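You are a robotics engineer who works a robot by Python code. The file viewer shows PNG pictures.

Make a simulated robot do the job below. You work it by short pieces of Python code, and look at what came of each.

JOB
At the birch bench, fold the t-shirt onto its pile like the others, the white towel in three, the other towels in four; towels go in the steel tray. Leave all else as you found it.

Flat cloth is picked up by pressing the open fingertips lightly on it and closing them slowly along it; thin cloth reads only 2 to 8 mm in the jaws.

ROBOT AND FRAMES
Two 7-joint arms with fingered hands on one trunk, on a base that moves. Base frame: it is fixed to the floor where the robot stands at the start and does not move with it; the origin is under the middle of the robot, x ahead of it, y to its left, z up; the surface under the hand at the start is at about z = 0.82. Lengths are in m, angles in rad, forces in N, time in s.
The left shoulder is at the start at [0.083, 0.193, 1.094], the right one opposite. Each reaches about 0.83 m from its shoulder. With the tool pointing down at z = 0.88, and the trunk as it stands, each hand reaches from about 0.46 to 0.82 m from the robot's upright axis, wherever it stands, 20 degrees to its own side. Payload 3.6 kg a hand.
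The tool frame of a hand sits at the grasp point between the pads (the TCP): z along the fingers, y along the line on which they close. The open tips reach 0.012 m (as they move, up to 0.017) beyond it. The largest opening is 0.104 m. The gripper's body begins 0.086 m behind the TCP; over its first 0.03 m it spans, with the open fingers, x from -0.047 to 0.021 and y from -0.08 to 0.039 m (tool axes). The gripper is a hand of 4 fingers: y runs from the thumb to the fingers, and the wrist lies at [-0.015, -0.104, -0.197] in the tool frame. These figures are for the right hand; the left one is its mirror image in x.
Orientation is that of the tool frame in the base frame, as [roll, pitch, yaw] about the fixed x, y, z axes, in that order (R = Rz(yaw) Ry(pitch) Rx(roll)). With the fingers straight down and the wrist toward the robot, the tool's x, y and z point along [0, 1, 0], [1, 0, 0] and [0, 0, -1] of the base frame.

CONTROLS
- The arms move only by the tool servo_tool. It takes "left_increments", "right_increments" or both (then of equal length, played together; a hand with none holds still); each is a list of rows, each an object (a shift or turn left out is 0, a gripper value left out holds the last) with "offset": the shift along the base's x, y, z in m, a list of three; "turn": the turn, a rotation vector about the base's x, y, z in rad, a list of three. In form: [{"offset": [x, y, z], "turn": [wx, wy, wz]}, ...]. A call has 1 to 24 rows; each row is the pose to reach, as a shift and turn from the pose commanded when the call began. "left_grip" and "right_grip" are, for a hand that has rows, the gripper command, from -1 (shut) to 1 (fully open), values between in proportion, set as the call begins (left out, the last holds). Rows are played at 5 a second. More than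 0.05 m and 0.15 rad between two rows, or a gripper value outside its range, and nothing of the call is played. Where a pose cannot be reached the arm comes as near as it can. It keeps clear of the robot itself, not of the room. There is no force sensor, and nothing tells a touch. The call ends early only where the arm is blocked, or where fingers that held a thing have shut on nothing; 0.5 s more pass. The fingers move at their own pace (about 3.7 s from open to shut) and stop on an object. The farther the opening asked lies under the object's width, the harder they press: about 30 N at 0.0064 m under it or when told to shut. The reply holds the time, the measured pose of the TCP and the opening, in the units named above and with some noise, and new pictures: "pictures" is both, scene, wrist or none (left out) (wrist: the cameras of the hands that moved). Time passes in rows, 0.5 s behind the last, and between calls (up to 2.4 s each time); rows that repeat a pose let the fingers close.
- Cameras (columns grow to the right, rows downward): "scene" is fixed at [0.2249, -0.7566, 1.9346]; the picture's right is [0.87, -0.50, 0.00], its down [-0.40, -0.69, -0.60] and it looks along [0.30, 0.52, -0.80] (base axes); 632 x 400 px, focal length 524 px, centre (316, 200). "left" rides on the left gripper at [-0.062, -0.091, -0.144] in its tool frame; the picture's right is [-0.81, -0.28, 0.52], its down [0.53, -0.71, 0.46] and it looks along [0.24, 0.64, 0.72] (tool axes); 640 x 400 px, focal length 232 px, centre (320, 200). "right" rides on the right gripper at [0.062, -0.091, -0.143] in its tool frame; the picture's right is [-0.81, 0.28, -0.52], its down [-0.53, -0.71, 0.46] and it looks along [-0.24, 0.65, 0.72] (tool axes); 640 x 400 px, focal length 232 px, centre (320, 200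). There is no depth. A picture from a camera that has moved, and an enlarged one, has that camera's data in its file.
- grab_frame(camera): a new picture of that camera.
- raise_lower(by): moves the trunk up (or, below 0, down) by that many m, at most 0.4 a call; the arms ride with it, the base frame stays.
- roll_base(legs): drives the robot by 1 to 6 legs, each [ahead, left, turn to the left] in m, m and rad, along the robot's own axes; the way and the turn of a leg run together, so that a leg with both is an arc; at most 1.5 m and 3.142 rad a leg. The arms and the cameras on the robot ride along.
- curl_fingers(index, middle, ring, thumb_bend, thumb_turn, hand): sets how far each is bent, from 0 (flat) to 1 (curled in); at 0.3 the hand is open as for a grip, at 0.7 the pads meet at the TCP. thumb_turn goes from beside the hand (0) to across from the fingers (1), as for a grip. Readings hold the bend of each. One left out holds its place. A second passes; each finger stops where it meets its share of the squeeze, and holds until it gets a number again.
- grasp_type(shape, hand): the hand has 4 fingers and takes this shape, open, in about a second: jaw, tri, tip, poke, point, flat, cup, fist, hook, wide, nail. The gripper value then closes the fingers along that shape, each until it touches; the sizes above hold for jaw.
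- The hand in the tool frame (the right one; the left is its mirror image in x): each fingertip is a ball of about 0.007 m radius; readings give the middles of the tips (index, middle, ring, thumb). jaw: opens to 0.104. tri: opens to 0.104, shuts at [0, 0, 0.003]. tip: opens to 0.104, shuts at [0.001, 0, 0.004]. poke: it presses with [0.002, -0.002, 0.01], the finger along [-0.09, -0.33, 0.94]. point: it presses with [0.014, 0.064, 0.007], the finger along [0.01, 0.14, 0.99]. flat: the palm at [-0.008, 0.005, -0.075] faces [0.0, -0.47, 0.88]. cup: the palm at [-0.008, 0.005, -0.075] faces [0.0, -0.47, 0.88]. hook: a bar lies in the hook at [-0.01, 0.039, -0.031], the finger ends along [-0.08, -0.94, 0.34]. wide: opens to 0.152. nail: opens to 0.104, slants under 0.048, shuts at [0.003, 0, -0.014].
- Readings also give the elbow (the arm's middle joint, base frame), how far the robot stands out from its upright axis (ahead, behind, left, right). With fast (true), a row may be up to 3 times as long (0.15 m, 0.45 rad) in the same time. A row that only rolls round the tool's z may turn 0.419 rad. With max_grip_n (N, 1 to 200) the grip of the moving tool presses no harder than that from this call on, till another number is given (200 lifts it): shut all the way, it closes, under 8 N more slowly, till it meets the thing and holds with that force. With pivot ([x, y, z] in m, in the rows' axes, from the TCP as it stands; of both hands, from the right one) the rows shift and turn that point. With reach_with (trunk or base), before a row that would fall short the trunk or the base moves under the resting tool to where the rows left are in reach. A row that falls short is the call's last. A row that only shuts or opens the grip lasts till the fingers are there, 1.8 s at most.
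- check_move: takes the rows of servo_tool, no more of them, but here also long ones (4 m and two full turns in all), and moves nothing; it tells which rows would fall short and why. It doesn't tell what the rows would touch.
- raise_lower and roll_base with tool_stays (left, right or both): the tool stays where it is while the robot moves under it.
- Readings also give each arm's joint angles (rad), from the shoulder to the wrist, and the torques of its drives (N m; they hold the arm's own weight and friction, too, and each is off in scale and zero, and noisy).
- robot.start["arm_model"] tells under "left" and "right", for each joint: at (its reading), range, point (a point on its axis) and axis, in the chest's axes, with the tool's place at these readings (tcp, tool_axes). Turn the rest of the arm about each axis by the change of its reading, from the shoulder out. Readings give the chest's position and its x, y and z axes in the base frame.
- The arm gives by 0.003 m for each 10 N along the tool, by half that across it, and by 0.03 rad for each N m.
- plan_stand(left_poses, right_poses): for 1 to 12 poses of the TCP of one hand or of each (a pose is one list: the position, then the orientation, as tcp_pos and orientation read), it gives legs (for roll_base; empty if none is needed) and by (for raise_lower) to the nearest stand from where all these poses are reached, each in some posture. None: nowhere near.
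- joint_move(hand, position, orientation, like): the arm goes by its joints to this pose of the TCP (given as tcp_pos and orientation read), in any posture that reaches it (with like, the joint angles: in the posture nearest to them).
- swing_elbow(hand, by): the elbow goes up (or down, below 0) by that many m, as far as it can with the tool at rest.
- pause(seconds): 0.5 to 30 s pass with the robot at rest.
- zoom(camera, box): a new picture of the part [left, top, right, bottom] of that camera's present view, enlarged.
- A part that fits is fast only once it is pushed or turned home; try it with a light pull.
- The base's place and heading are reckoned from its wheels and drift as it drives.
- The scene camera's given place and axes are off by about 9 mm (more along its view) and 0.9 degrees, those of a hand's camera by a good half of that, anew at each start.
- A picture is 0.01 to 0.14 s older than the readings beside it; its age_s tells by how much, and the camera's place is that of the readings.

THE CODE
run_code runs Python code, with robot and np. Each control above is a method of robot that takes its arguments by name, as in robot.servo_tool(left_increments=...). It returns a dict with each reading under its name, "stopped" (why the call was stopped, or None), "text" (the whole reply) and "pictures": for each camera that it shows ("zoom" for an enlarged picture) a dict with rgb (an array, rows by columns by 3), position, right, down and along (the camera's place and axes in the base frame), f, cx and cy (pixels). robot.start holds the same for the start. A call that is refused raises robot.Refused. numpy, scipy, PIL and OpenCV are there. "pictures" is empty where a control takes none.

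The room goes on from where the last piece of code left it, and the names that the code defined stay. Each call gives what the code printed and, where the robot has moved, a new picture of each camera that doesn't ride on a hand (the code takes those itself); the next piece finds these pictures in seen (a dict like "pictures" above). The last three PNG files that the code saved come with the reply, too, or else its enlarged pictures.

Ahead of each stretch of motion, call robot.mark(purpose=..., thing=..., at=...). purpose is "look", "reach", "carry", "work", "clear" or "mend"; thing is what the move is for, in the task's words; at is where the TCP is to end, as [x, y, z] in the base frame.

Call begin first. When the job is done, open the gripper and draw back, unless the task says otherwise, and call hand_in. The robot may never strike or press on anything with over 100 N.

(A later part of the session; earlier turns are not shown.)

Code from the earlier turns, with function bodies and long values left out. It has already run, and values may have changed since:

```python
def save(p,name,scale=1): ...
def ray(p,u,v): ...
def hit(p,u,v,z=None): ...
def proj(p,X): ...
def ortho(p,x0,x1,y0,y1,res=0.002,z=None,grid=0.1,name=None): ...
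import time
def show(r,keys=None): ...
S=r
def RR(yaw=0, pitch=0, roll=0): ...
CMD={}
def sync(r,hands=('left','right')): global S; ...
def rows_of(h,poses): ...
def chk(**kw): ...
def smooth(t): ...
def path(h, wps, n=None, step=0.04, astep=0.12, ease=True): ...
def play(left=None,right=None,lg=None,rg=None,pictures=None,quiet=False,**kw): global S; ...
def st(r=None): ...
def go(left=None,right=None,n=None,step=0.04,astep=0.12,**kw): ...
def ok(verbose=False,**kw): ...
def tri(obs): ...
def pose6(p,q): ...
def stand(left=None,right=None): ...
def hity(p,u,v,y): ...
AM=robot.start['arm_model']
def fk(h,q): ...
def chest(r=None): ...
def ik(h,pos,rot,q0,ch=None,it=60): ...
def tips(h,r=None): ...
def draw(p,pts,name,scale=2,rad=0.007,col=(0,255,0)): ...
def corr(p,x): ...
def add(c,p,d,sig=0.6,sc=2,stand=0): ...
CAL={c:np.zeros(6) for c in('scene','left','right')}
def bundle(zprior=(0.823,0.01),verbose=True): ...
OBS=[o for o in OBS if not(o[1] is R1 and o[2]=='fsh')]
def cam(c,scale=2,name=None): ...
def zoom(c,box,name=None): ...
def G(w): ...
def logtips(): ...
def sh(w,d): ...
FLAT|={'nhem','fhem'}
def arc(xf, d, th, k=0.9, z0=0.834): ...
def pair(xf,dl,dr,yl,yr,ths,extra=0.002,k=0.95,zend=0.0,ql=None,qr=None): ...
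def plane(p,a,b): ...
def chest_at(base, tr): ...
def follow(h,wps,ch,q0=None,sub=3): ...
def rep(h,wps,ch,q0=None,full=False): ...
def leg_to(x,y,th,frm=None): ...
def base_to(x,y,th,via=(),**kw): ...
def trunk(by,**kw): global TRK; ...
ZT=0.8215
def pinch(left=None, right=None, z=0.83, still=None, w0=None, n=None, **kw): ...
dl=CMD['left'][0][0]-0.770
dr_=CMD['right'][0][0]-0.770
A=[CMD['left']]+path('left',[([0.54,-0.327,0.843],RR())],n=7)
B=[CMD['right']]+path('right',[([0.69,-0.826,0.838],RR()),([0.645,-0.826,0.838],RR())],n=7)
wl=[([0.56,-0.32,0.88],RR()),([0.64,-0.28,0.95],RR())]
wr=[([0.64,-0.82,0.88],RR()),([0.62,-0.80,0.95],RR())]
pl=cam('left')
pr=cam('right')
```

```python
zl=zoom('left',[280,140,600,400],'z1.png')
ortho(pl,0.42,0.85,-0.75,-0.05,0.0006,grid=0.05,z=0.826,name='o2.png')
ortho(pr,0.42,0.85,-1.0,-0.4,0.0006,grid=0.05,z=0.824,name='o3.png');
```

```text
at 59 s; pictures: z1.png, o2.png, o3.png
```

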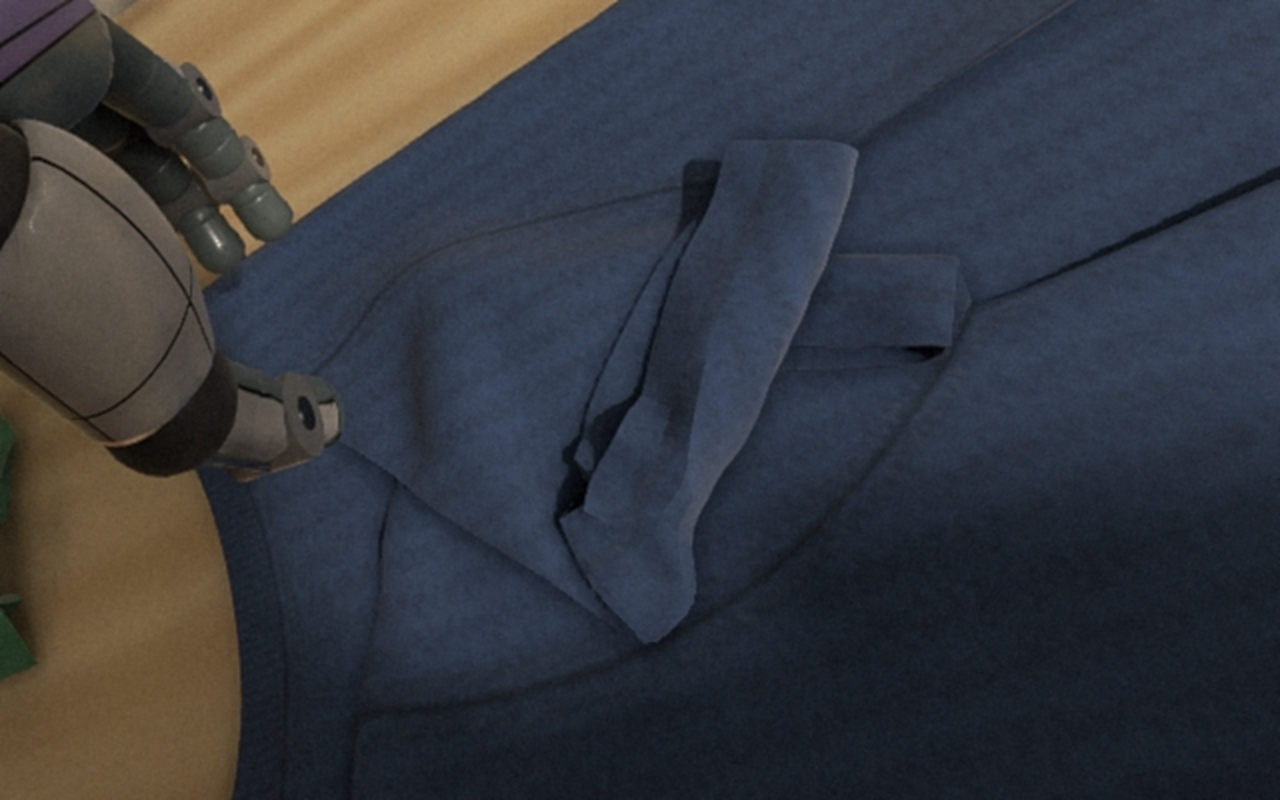

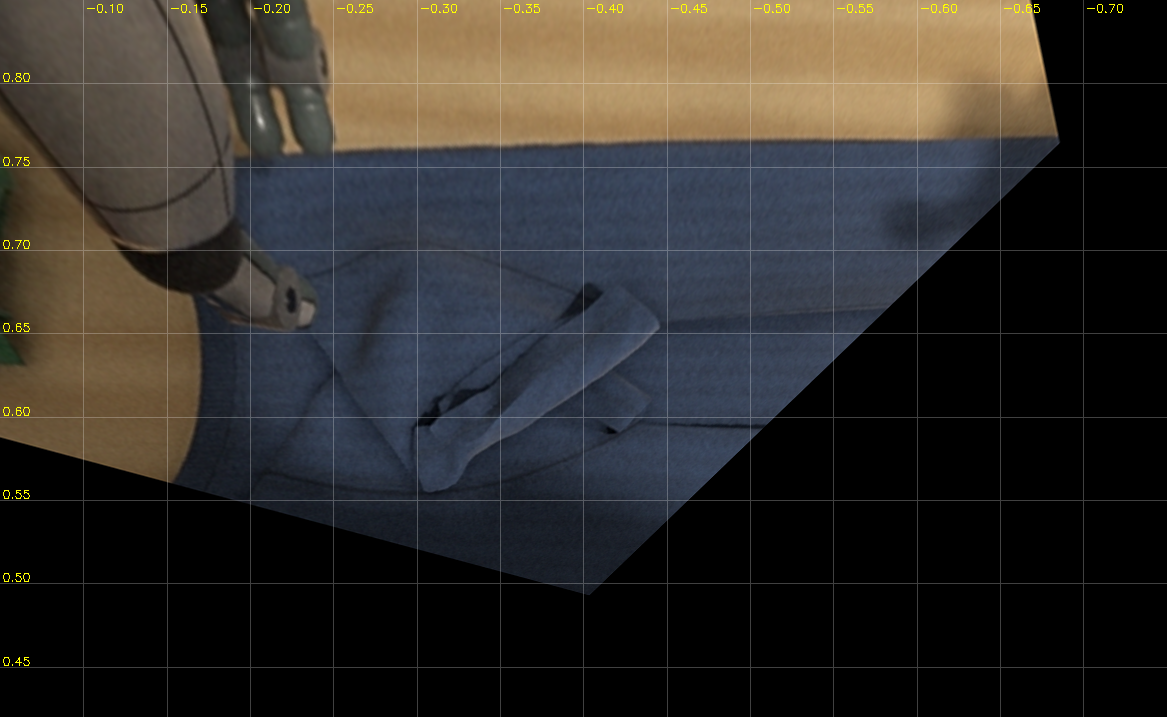

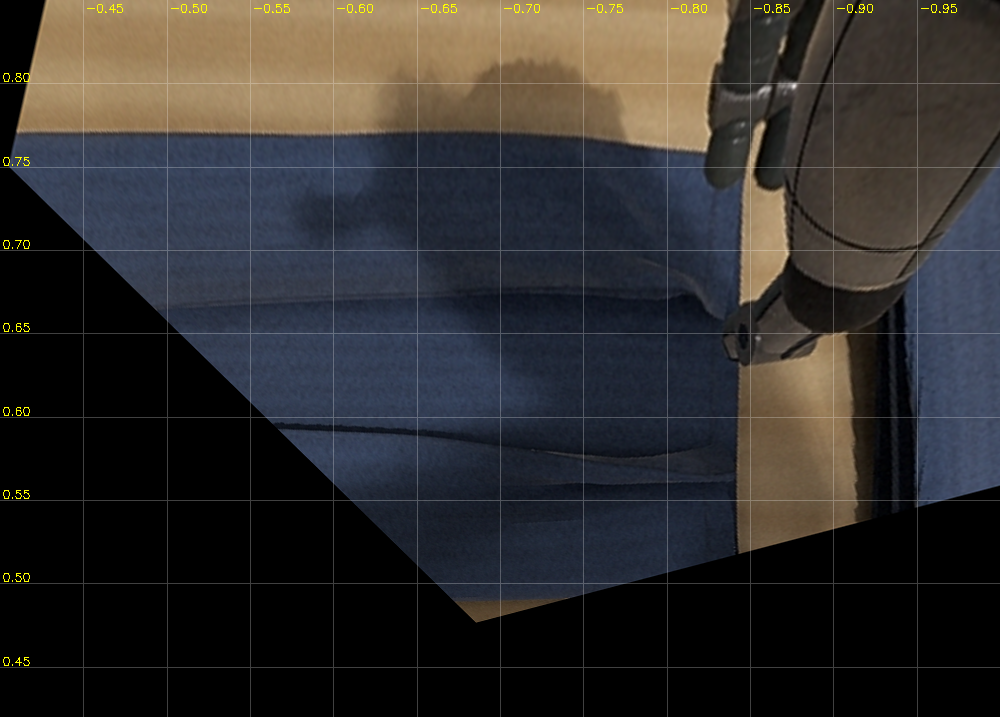

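```python
wl=[([0.66,-0.335,0.88],RR(-50)),([0.658,-0.342,0.843],RR(-52))]
w2=[([0.58,-0.402,0.841],RR(-52)),([0.57,-0.41,0.86],RR(-52)),([0.62,-0.33,0.93],RR(-52))]
if ok(True,left=wl+w2):
    robot.mark(purpose='work',thing='t-shirt',at=[0.58,-0.402,0.841])
    A=path('left',wl,step=0.03,astep=0.13)
    play(left=A,lg=G(0.065))
    A=path('left',w2[:1],step=0.016); play(left=A)
    robot.mark(purpose='reach',thing='t-shirt',at=[0.745,-0.19,0.835])
    go(left=w2[1:])
    pl=cam('left'); ortho(pl,0.42,0.85,-0.75,-0.05,0.0006,grid=0.05,z=0.826,name='o2.png')
```

```text
left [0.6584, -0.3423, 0.8441] err mm [ 0.4 -0.3  1.1] ang 0.006 w 0.0628 elbow [0.383, -0.089, 1.132]
right [0.6205, -0.8, 0.9515] err mm [0.5 0.  1.5] ang 0.006 w 0.0415 elbow [0.311, -0.993, 1.253]
t 61.0 base [0.1977, -0.5179, -0.269] chest [0.2074, -0.522, 1.2894]
left [0.5804, -0.4024, 0.8424] err mm [ 0.4 -0.4  1.4] ang 0.005 w 0.0628 elbow [0.35, -0.092, 1.109]
right [0.6203, -0.8001, 0.9514] err mm [ 0.3 -0.1  1.4] ang 0.007 w 0.0415 elbow [0.311, -0.993, 1.253]
t 62.9 base [0.1977, -0.5179, -0.269] chest [0.2072, -0.5221, 1.2894]
left [0.6191, -0.3306, 0.9309] err mm [-0.9 -0.6  0.9] ang 0.006 w 0.0628 elbow [0.378, -0.048, 1.237]
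right [0.6205, -0.8, 0.9514] err mm [0.5 0.  1.4] ang 0.007 w 0.0415 elbow [0.311, -0.993, 1.253]
t 65.0 base [0.1977, -0.5179, -0.269] chest [0.2073, -0.522, 1.2894]
at 65 s; pictures: scene, left.png, o2.png
```

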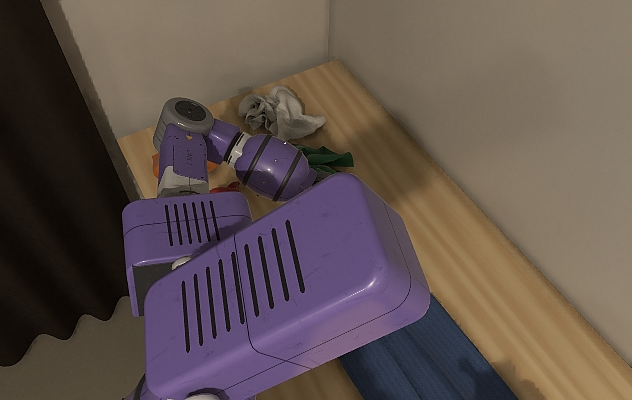

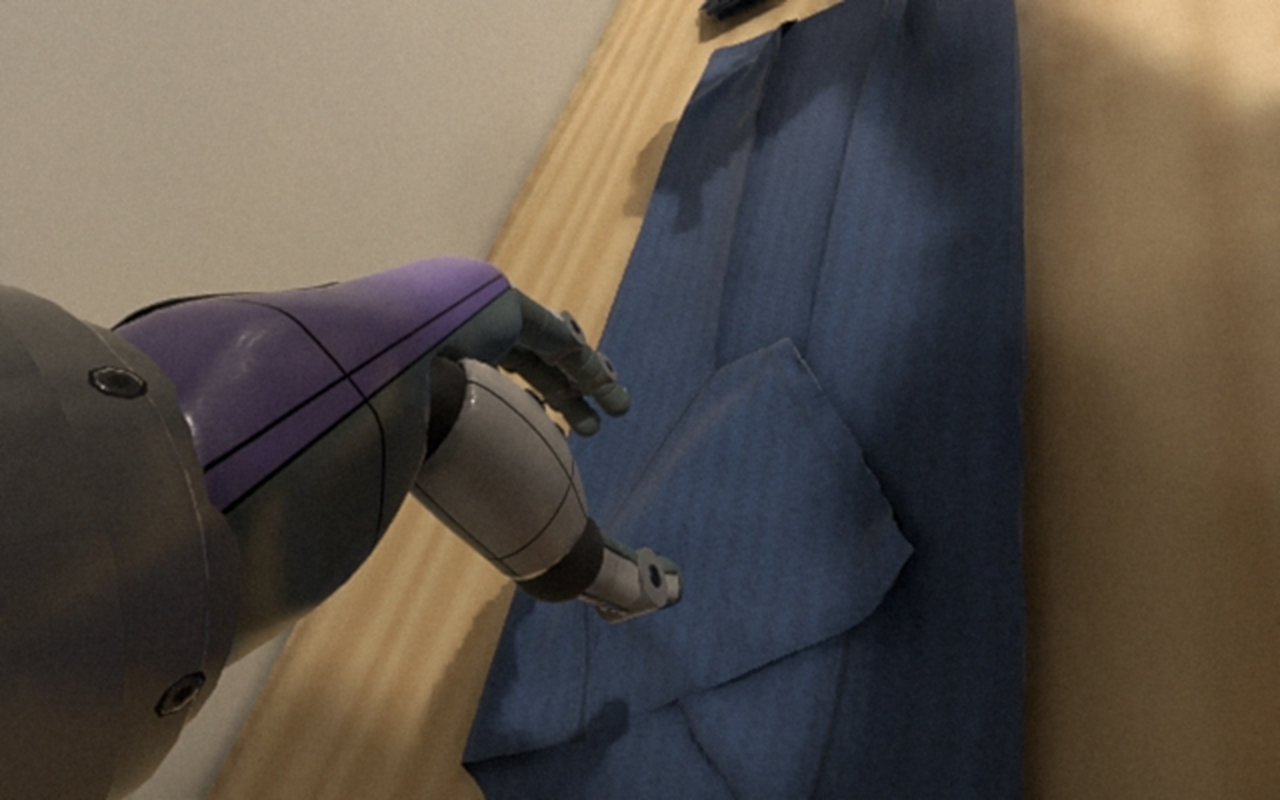

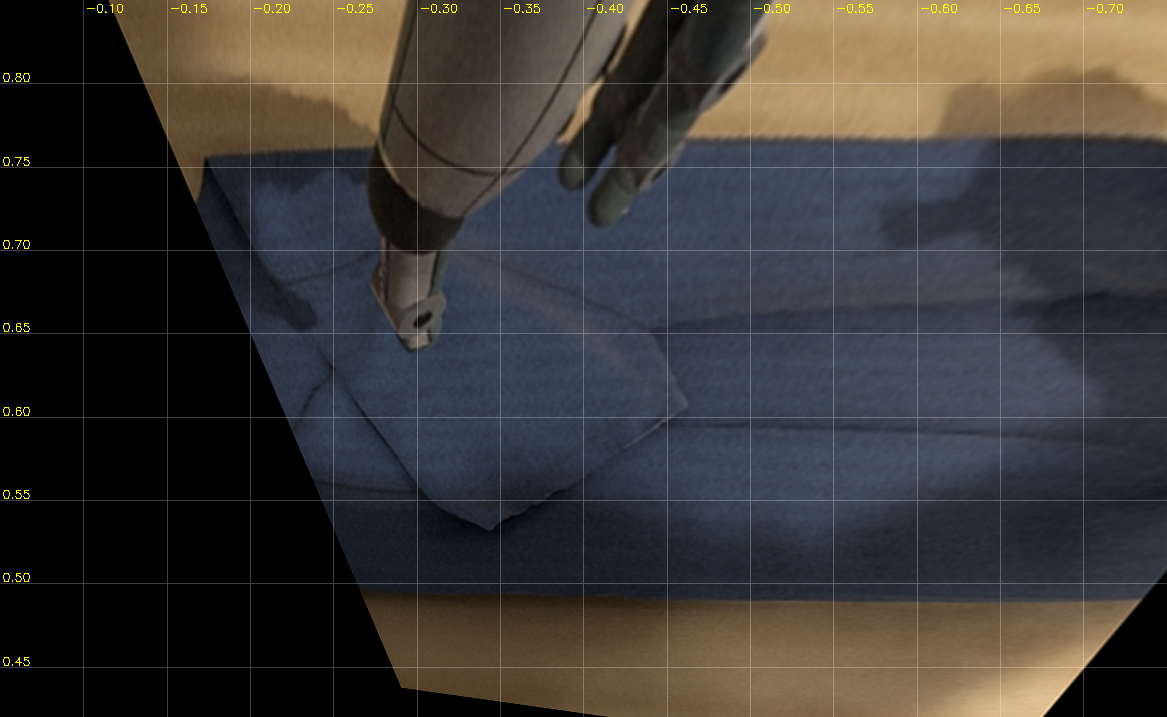

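```python
print(S['left_joint angles'],S['right_joint angles'])
def feas(h,p,r,ch,seeds):
    best=None
    for q0 in seeds:
        q,e,el=ik(h,p,r,q0,ch,it=40)
        if e<1e-3:
            lo,hi=np.array(AM[h]['range']).T
            m=np.min(np.minimum(q-lo,hi-q))
            if best is None or m>best[0]: best=(m,q,el)
    return best
SE={'left':[S['left_joint angles'],[1.0,0.65,-0.5,1.9,0.57,-1.56,0.58]],'right':[S['right_joint angles'],[2.12,0.99,-1.05,2.17,-1.9,1.71,-2.07]]}
t0=time.time()
for tr in (0.10,0.18):
  for th in (-20,-35,-50):
    for bx in (0.12,0.2):
        s=''
        for dy in np.arange(-0.1,0.61,0.1):
            ch=chest_at((bx,dy,np.radians(th)),tr)
            a=feas('left',[0.735,0,0.832],RR(-90),ch,SE['left']); b=feas('right',[0.52,0,0.832],RR(-90),ch,SE['right'])
            s+=' %4.1f:%s%s'%(dy,'L' if a else '-','R' if b else '-')
        print(tr,th,bx,s)
print(time.time()-t0)
```

```text
[0.058, 1.461, -0.307, 2.121, 1.222, -0.571, -0.035] [1.703, 0.932, -1.892, 1.969, -2.426, 0.845, -1.991]
0.1 -20 0.12  -0.1:L-  0.0:LR  0.1:LR  0.2:LR  0.3:-R  0.4:-R  0.5:-R  0.6:-R
0.1 -20 0.2  -0.1:L-  0.0:LR  0.1:LR  0.2:LR  0.3:LR  0.4:-R  0.5:-R  0.6:-R
0.1 -35 0.12  -0.1:L-  0.0:L-  0.1:LR  0.2:LR  0.3:LR  0.4:-R  0.5:-R  0.6:-R
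0.1 -35 0.2  -0.1:L-  0.0:L-  0.1:LR  0.2:LR  0.3:LR  0.4:LR  0.5:-R  0.6:-R
0.1 -50 0.12  -0.1:L-  0.0:L-  0.1:L-  0.2:LR  0.3:LR  0.4:LR  0.5:-R  0.6:--
0.1 -50 0.2  -0.1:L-  0.0:L-  0.1:L-  0.2:LR  0.3:LR  0.4:LR  0.5:-R  0.6:-R
0.18 -20 0.12  -0.1:L-  0.0:L-  0.1:-R  0.2:-R  0.3:-R  0.4:-R  0.5:-R  0.6:-R
0.18 -20 0.2  -0.1:L-  0.0:LR  0.1:LR  0.2:LR  0.3:-R  0.4:-R  0.5:-R  0.6:-R
0.18 -35 0.12  -0.1:L-  0.0:L-  0.1:LR  0.2:LR  0.3:-R  0.4:-R  0.5:-R  0.6:--
0.18 -35 0.2  -0.1:L-  0.0:L-  0.1:LR  0.2:LR  0.3:LR  0.4:-R  0.5:-R  0.6:-R
0.18 -50 0.12  -0.1:L-  0.0:L-  0.1:L-  0.2:L-  0.3:-R  0.4:-R  0.5:--  0.6:--
0.18 -50 0.2  -0.1:L-  0.0:L-  0.1:LR  0.2:LR  0.3:LR  0.4:-R  0.5:-R  0.6:--
1.5431246757507324
at 65 s; pictures: none, as the robot has not moved
```

```python
def half_path(x,ths,yf=-0.4955,d=0.285,k=0.95):
    out=[]
    for th in ths:
        y,z=arc(yf,d,np.radians(th),k); out.append((np.array([x,y,z]),RR(-90)))
    return out
for tr in (0.06,0.10,0.13):
  for th in (-25,-35,-45):
    for bx,by in ((0.2,-0.12),(0.2,-0.05),(0.15,-0.1),(0.22,-0.1)):
        ch=chest_at((bx,by,np.radians(th)),tr); ch2=chest_at((bx,by-0.29,np.radians(th)),tr)
        s=''
        for h,x in(('left',0.735),('right',0.52)):
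            s+=' | '+''.join('o' if feas(h,p,r,ch,SE[h]) else '-' for p,r in half_path(x,[0,30,60,90]))+' '+''.join('o' if feas(h,p,r,ch2,SE[h]) else '-' for p,r in half_path(x,[90,120,150,180])+[([x,-0.86,0.845],RR(-90))])
        print(tr,th,bx,by,s)
```

```text
0.06 -25 0.2 -0.12  | oooo oooo- | oooo ooooo
0.06 -25 0.2 -0.05  | ooo- ooo-- | oooo ooooo
0.06 -25 0.15 -0.1  | ooo- ooo-- | oooo ooooo
0.06 -25 0.22 -0.1  | oooo oooo- | oooo ooooo
0.06 -35 0.2 -0.12  | oooo oooo- | oooo ooooo
0.06 -35 0.2 -0.05  | ooo- oooo- | oooo ooooo
0.06 -35 0.15 -0.1  | ooo- oooo- | oooo ooooo
0.06 -35 0.22 -0.1  | oooo oooo- | oooo ooooo
0.06 -45 0.2 -0.12  | oooo ooooo | -ooo ooooo
0.06 -45 0.2 -0.05  | oooo oooo- | oooo ooooo
0.06 -45 0.15 -0.1  | oooo oooo- | -ooo -oooo
0.06 -45 0.22 -0.1  | oooo ooooo | oooo ooooo
0.1 -25 0.2 -0.12  | oooo ooo-- | oooo ooooo
0.1 -25 0.2 -0.05  | ooo- ooo-- | oooo ooooo
0.1 -25 0.15 -0.1  | ooo- ooo-- | oooo ooooo
0.1 -25 0.22 -0.1  | oooo ooo-- | oooo ooooo
0.1 -35 0.2 -0.12  | oooo oooo- | oooo ooooo
0.1 -35 0.2 -0.05  | ooo- ooo-- | oooo ooooo
0.1 -35 0.15 -0.1  | ooo- ooo-- | oooo ooooo
0.1 -35 0.22 -0.1  | oooo oooo- | oooo ooooo
0.1 -45 0.2 -0.12  | oooo ooooo | -ooo ooooo
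0.1 -45 0.2 -0.05  | oooo oooo- | oooo ooooo
0.1 -45 0.15 -0.1  | oooo oooo- | -ooo -oooo
0.1 -45 0.22 -0.1  | oooo ooooo | oooo ooooo
0.13 -25 0.2 -0.12  | oooo ooo-- | oooo ooooo
0.13 -25 0.2 -0.05  | ooo- ooo-- | oooo ooooo
0.13 -25 0.15 -0.1  | ooo- ooo-- | oooo ooooo
0.13 -25 0.22 -0.1  | oooo ooo-- | oooo ooooo
0.13 -35 0.2 -0.12  | oooo oooo- | oooo ooooo
0.13 -35 0.2 -0.05  | ooo- ooo-- | oooo ooooo
0.13 -35 0.15 -0.1  | ooo- ooo-- | oooo ooooo
0.13 -35 0.22 -0.1  | oooo oooo- | oooo ooooo
0.13 -45 0.2 -0.12  | oooo oooo- | oooo -oooo
0.13 -45 0.2 -0.05  | oooo ooo-- | oooo ooooo
0.13 -45 0.15 -0.1  | oooo ooo-- | -ooo -oooo
0.13 -45 0.22 -0.1  | oooo oooo- | oooo ooooo
at 65 s; pictures: none, as the robot has not moved
```

```python
robot.mark(purpose='reach',thing='t-shirt',at=[0.735,-0.195,0.835])
base_to(0.20,-0.10,np.radians(-38))
wl=[([0.735,-0.16,0.96],RR(-90))];wr=[([0.52,-0.18,0.96],RR(-90))]
print(ok(True,left=wl,right=wr))
pl=cam('left');pr=cam('right')
```

```text
left [0.6603, -0.0954, 0.9309] err mm [0. 0. 0.] ang 0.000 w 0.0628 elbow [0.552, 0.259, 1.237]
right [0.4726, -0.5257, 0.9517] err mm [0. 0. 0.] ang 0.000 w 0.0415 elbow [0.112, -0.579, 1.253]
t 68.7 base [0.1992, -0.0995, -0.68] chest [0.2061, -0.1048, 1.2894]
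took 3.700000000000003
True
at 69 s; pictures: scene, left.png, right.png
```

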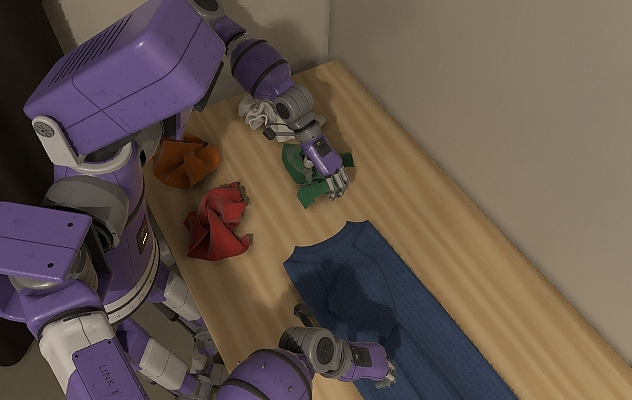

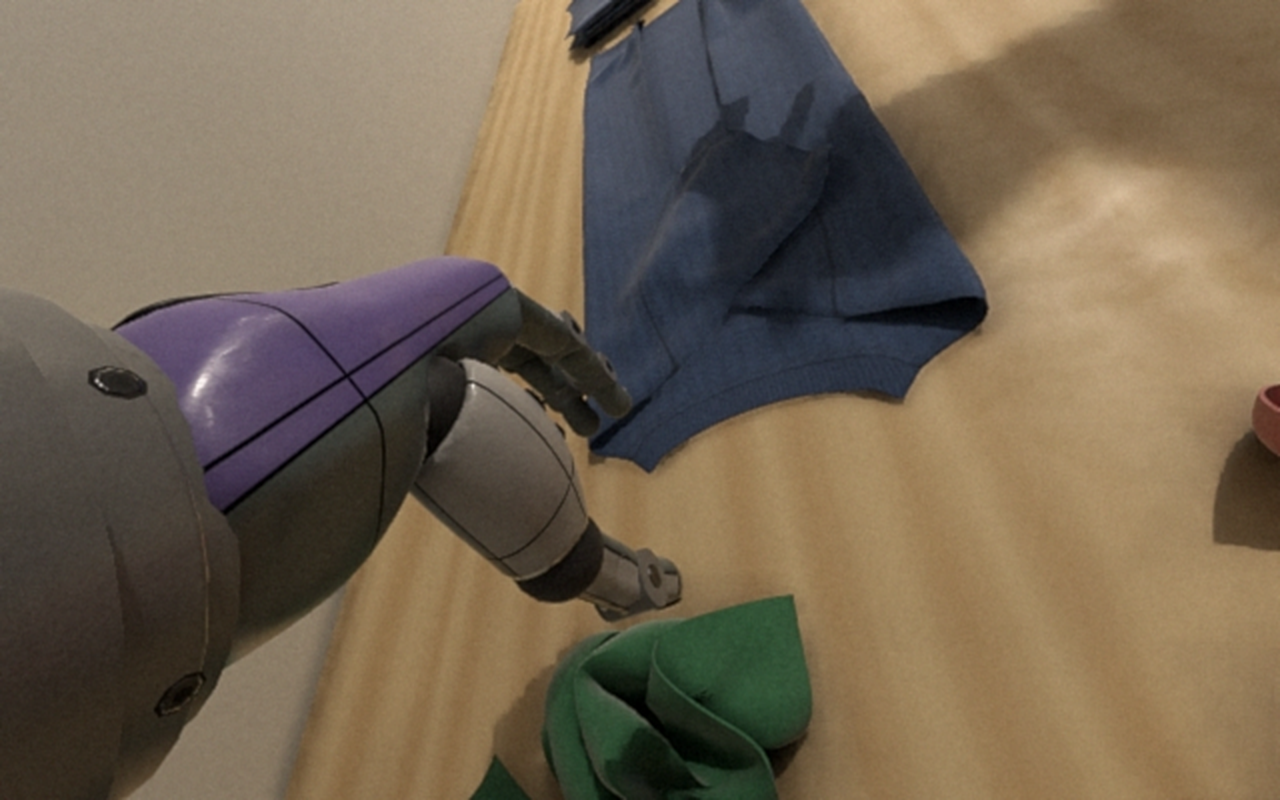

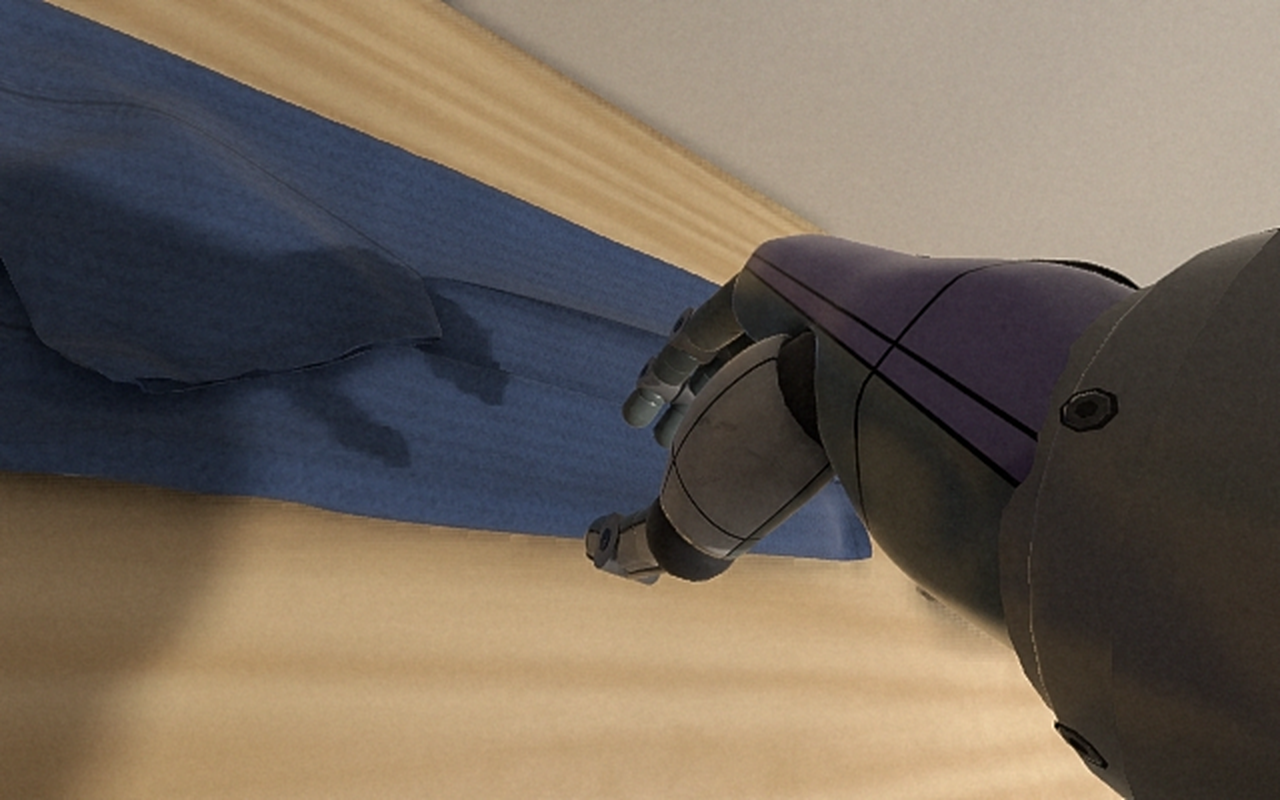

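```python
zs2=zoom('scene',[60,170,280,400],'z1.png')
ps=zoom('scene',[230,170,530,400])
ortho(ps,0.4,0.85,-0.65,-0.05,0.0006,grid=0.05,name='o1.png')
ortho(pl,0.4,0.85,-0.95,-0.05,0.0007,grid=0.05,name='o2.png');
```

```text
at 69 s; pictures: z1.png, o1.png, o2.png
```

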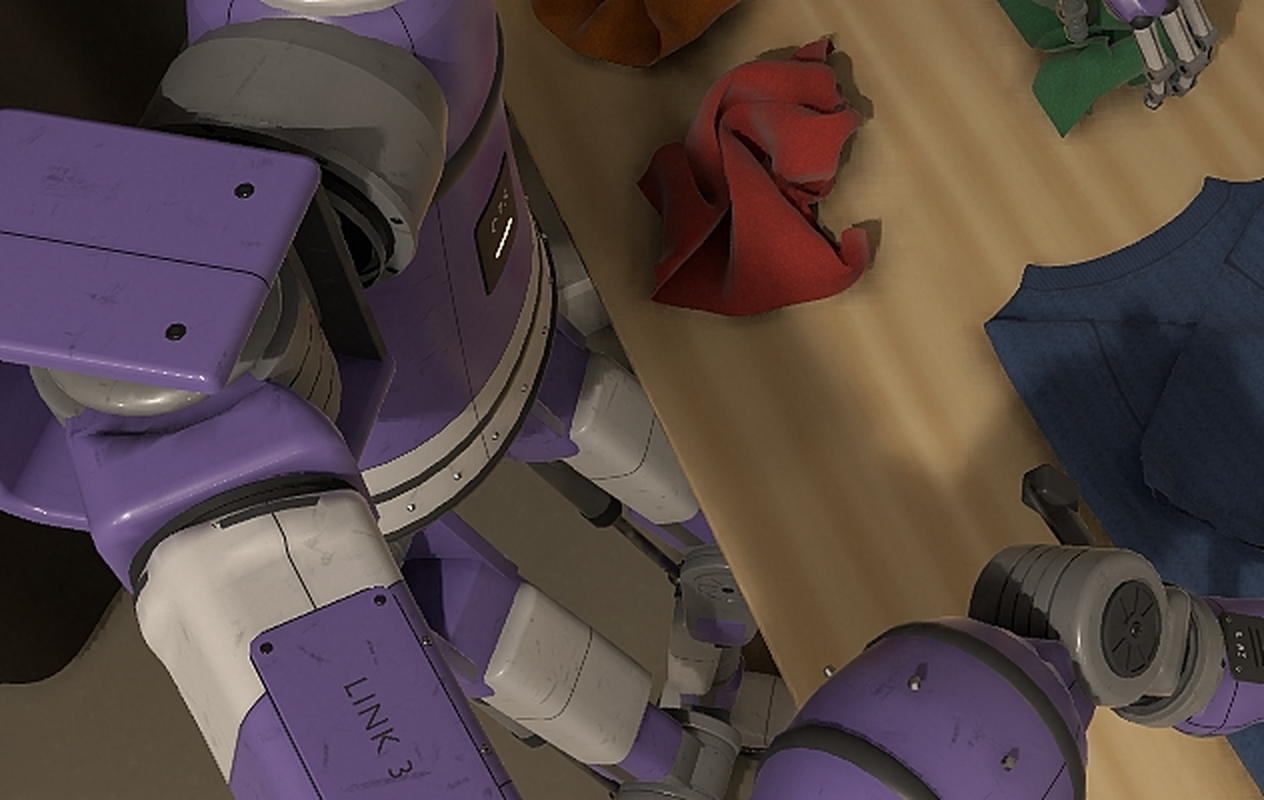

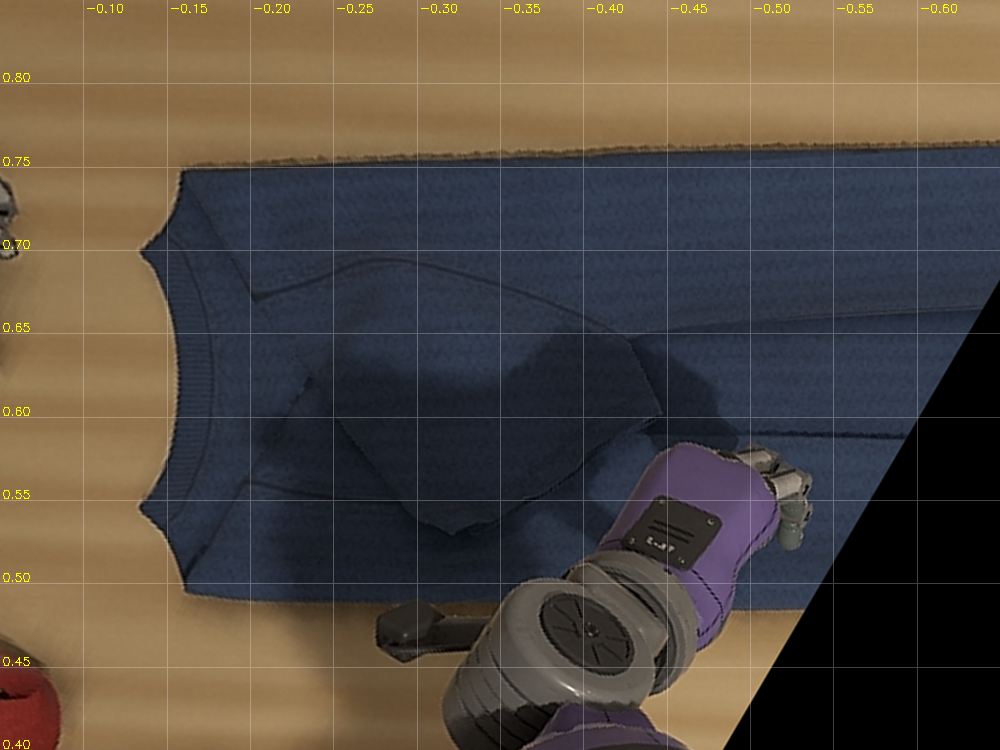

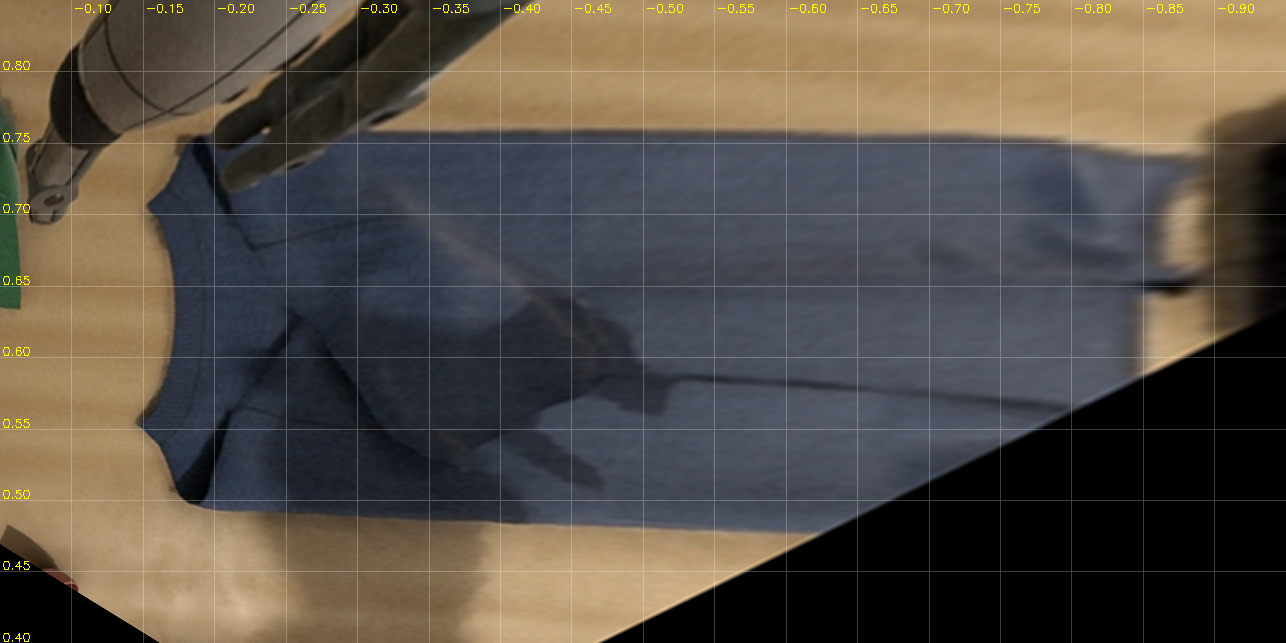

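```python
wl=[([0.728,-0.191,0.97],RR(-90))];wr=[([0.526,-0.187,0.97],RR(-90))]
go(left=wl,right=wr,lg=G(0.032),rg=G(0.032))
trunk(-0.10)
pl=cam('left');pr=cam('right')
A=half_path(0.728,[0,20,45,70,90],d=0.285);B=half_path(0.526,[0,20,45,70,90],d=0.285)
print(ok(True,left=A,right=B))
```

```text
left [0.7288, -0.1925, 0.9699] err mm [ 0.8 -1.5 -0.1] ang 0.003 w 0.0315 elbow [0.588, 0.154, 1.134]
right [0.5257, -0.188, 0.9699] err mm [-0.3 -1.  -0.1] ang 0.006 w 0.0305 elbow [0.397, -0.345, 1.223]
t 71.9 base [0.1992, -0.0999, -0.68] chest [0.206, -0.1064, 1.2893]
left [0.7288, -0.192, 0.8721] err mm [0. 0. 0.] ang 0.000 w 0.0315 elbow [0.602, 0.161, 1.025]
right [0.5258, -0.1878, 0.8709] err mm [0. 0. 0.] ang 0.000 w 0.0305 elbow [0.438, -0.353, 1.145]
t 73.5 base [0.1992, -0.0999, -0.68] chest [0.2392, -0.1334, 1.1824]
trunk 0.08099999999999999
True
at 74 s; pictures: scene, left.png, right.png
```

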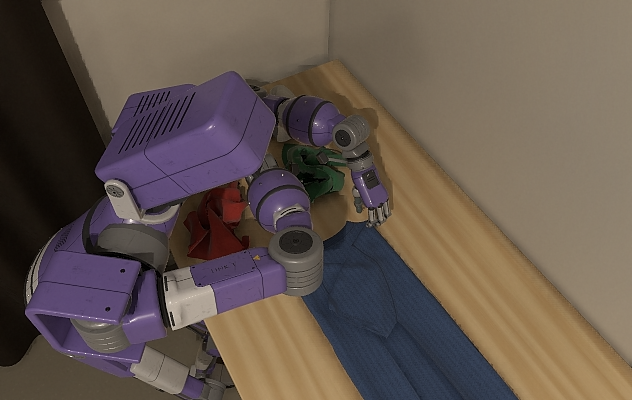

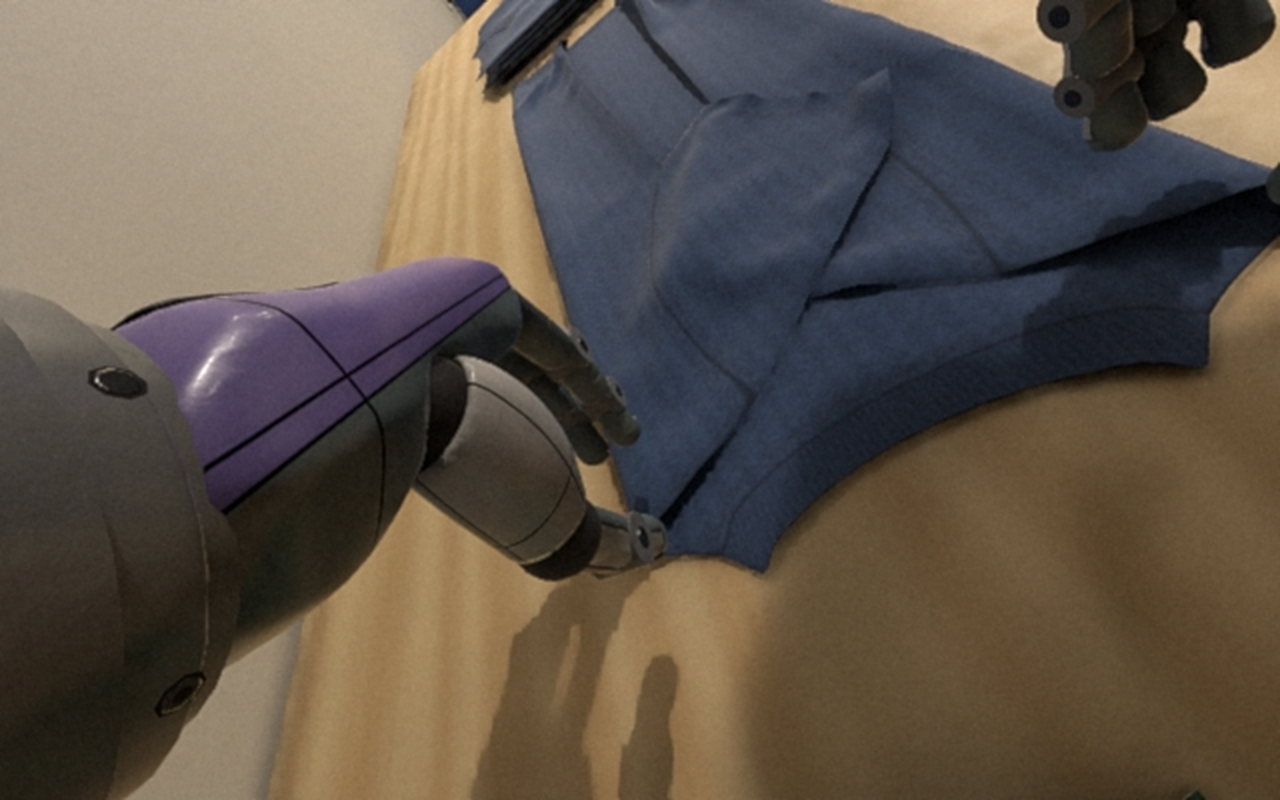

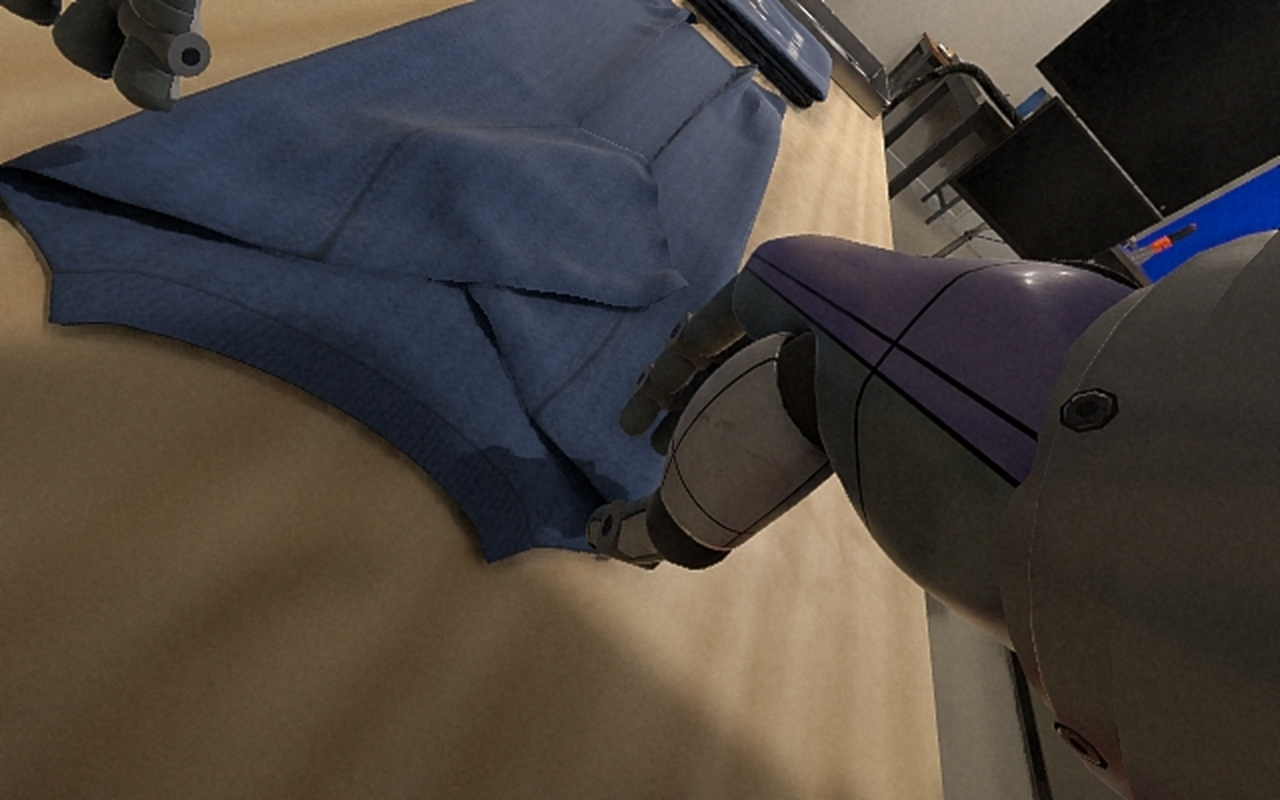

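```python
add('left',pl['raw'],dict(fneck2=(765,572),nneck2=(1206,366),fs2=(755,397),ns2=(1005,272),st2=(887,69)),0.7,stand=3)
add('right',pr['raw'],dict(fneck2=(49,323),nneck2=(489,563),fs2=(325,260),ns2=(535,420),st2=(688,287)),0.7,stand=3)
for nm,(c_,r_) in dict(fneck2=(140,252),nneck2=(139,508)).items():
    uv,_=proj(ps,[0.85-r_*0.0006,-0.05-c_*0.0006,ZT]); OBS.append(('scene',ps['raw'],nm,uv[0],uv[1],1.0,3))
FLAT|={'fneck2','nneck2'}
z,dr,X=bundle(zprior=(0.8215,0.0007))
pl=corr(pl['raw'],CAL['left']);pr=corr(pr['raw'],CAL['right'])
ortho(pl,0.45,0.80,-0.4,-0.1,0.0005,grid=0.025,z=0.823,name='o1.png')
ortho(pr,0.45,0.80,-0.4,-0.1,0.0005,grid=0.025,z=0.823,name='o2.png');
```

```text
z 0.8214843364244435 drift [[ 0.     -0.    ]
 [-0.0038  0.0034]
 [-0.0031  0.0059]
 [-0.0056  0.0153]] rms 0.791774068341539
scene [-0.2  0.6 -6.8] [0.17 0.77 0.15]
left [ 3.3  3.8 -2. ] [-0.02  0.57  0.01]
right [4.3 5.9 4. ] [-0.46 -0.2  -0.33]
d1 [ 0.6113 -1.017   0.8572]
d2 [ 0.6417 -1.0657  0.8557]
farm [ 0.8995 -0.4225  0.821 ]
fhem [ 0.8924 -0.8343  0.8215]
flow [ 0.9452 -0.4401  0.8217]
fneck [ 0.7281 -0.1312  0.8214]
fneck2 [ 0.7002 -0.1367  0.8218]
fs2 [ 0.6676 -0.211   0.8223]
fsh [ 0.8608 -0.192   0.8215]
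ftop [ 1.031  -0.3081  0.8214]
g1 [0.6877 0.1895 0.8201]
g2 [ 0.6243 -0.0457  0.8227]
narm [ 0.3973 -0.4176  0.8216]
nhem [ 0.4004 -0.8314  0.8215]
nlow [ 0.3521 -0.4373  0.8217]
nneck [ 0.5741 -0.1294  0.8215]
nneck2 [ 0.5449 -0.1328  0.8212]
ns2 [ 0.5568 -0.1981  0.8227]
nsh [ 0.4393 -0.1884  0.8213]
ntop [ 0.2674 -0.3012  0.8222]
st2 [ 0.5163 -0.3326  0.8417]
sd z 0.0006814717228745348
[ 0.1 -0.3 -0.  -0.4  0.3  1.1 -0.6 -0.8 -0.1  0.2  0.  -1.3 -0.6  0.2
  0.8  0.5  0.4  0.1  0.6 -0.1  0.3  0.2 -0.5  0.7 -0.2  0.2  0.6 -0.6
  0.1  0.5 -0.2  0.   0.1 -0.1 -0.1 -0.5 -0.  -0.1  0.   0.1 -0.3 -0.4
 -0.  -0.3  0.2 -0.5 -0.   0.1  0.1  1.8 -0.1 -0.1 -1.  -0.5 -0.3 -0.8
 -0.2  0.3  0.2 -0.1  0.6  1.2 -0.   0.3 -0.2  0.5 -0.1 -0.2  0.3 -1.9
  2.3 -0.2 -1.5  0.7 -0.   0.  -0.   0.  -0.9 -0.   0.5  1.9  0.   0.4
 -0.  -0.6 -0.4 -0.9  0.1  0.2  0.5  0.9  0.1  0.2 -0.6  0.  -0.4  0.7
  0.1 -0.2  0.8 -1.   1.5  0.6 -0.5 -0.4  0.3  0.9  0.4  0.4 -1.6 -3.7
  0.3  0.7  0.3  0.1  1.1 -3.8 -0.4 -0.1 -1.6  0.5]
at 74 s; pictures: o1.png, o2.png
```

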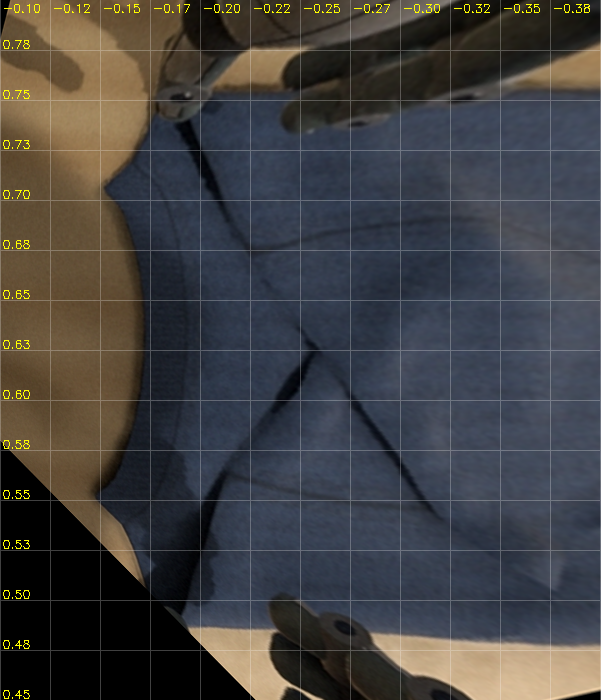

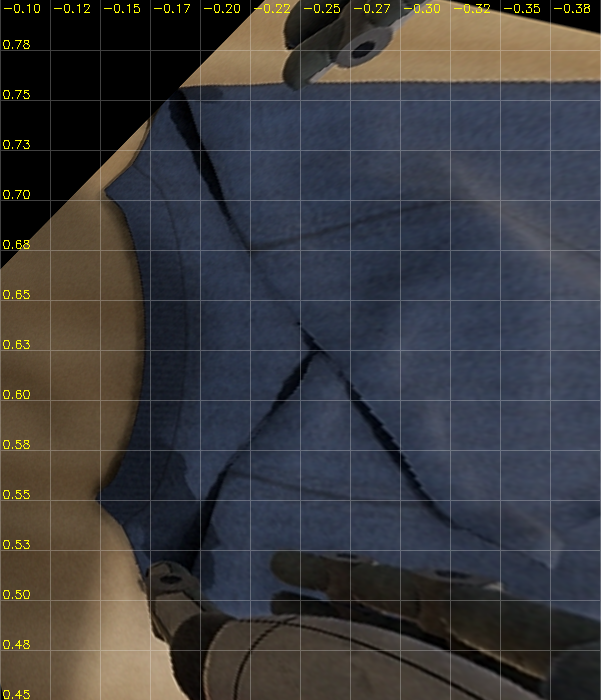

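```python
go(left=[([0.731,-0.197,0.85],RR(-90)),([0.731,-0.197,0.831],RR(-90))],right=[([0.524,-0.192,0.85],RR(-90)),([0.524,-0.192,0.831],RR(-90))],step=0.008)
robot.mark(purpose='work',thing='t-shirt',at=[0.63,-0.78,0.85])
pinch(left=True,right=True,z=0.831,still=dict(left='fingers',right='fingers'),max_grip_n=15); logtips()
yl0=CMD['left'][0][1];yr0=CMD['right'][0][1]; print(yl0,yr0)
YF=-0.500
A=half_path(0.732,[4,9,15],YF,yl0-YF);B=half_path(0.523,[4,9,15],YF,yr0-YF)
play(left=A,right=B); logtips()
pl=cam('left');pr=cam('right')
```

```text
left [0.7305, -0.1983, 0.8342] err mm [-0.5 -1.3  3.2] ang 0.009 w 0.0312 elbow [0.595, 0.153, 1.009]
right [0.524, -0.1934, 0.834] err mm [ 0.  -1.4  3. ] ang 0.007 w 0.031 elbow [0.427, -0.359, 1.092]
t 75.2 base [0.1992, -0.0999, -0.68] chest [0.238, -0.1332, 1.1832]
left [0.731, -0.2137, 0.8347] err mm [ 0.  -1.1  3.7] ang 0.007 w 0.0 elbow [0.6, 0.139, 1.002]
right [0.5239, -0.2085, 0.8336] err mm [-0.1 -1.   2.6] ang 0.008 w 0.0 elbow [0.424, -0.373, 1.094]
t 77.5 base [0.1992, -0.0999, -0.68] chest [0.2382, -0.1333, 1.1829]
('left', 'jaw', 0.0, [[-0.0059, 0.0043, 0.0047], [0.0113, 0.0035, 0.0029], [0.0274, -0.0003, -0.0001], [0.0002, -0.0094, 0.0042]])
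('right', 'jaw', 0.0, [[0.0056, 0.0063, 0.0028], [-0.0117, 0.0051, 0.0033], [-0.027, 0.0025, 0.0001], [-0.0015, -0.0064, 0.003]])
-0.2126 -0.20750000000000002
left [0.7318, -0.2404, 0.902] err mm [-0.2  0.1 -1.5] ang 0.006 w 0.0 elbow [0.623, 0.111, 1.015]
right [0.5228, -0.2366, 0.9041] err mm [-0.2 -0.7 -0.7] ang 0.007 w 0.0 elbow [0.425, -0.404, 1.159]
t 78.6 base [0.1991, -0.0999, -0.68] chest [0.2391, -0.1335, 1.1824]
('left', 'jaw', 0.0, [[-0.0043, 0.0059, 0.0035], [0.0101, 0.0019, 0.0027], [0.0274, -0.0003, -0.0001], [0.001, -0.0067, 0.0035]])
('right', 'jaw', 0.0, [[0.0069, 0.0071, 0.0028], [-0.0117, 0.0051, 0.0033], [-0.027, 0.0025, 0.0001], [-0.0009, -0.0051, 0.003]])
at 79 s; pictures: scene, left.png, right.png
```

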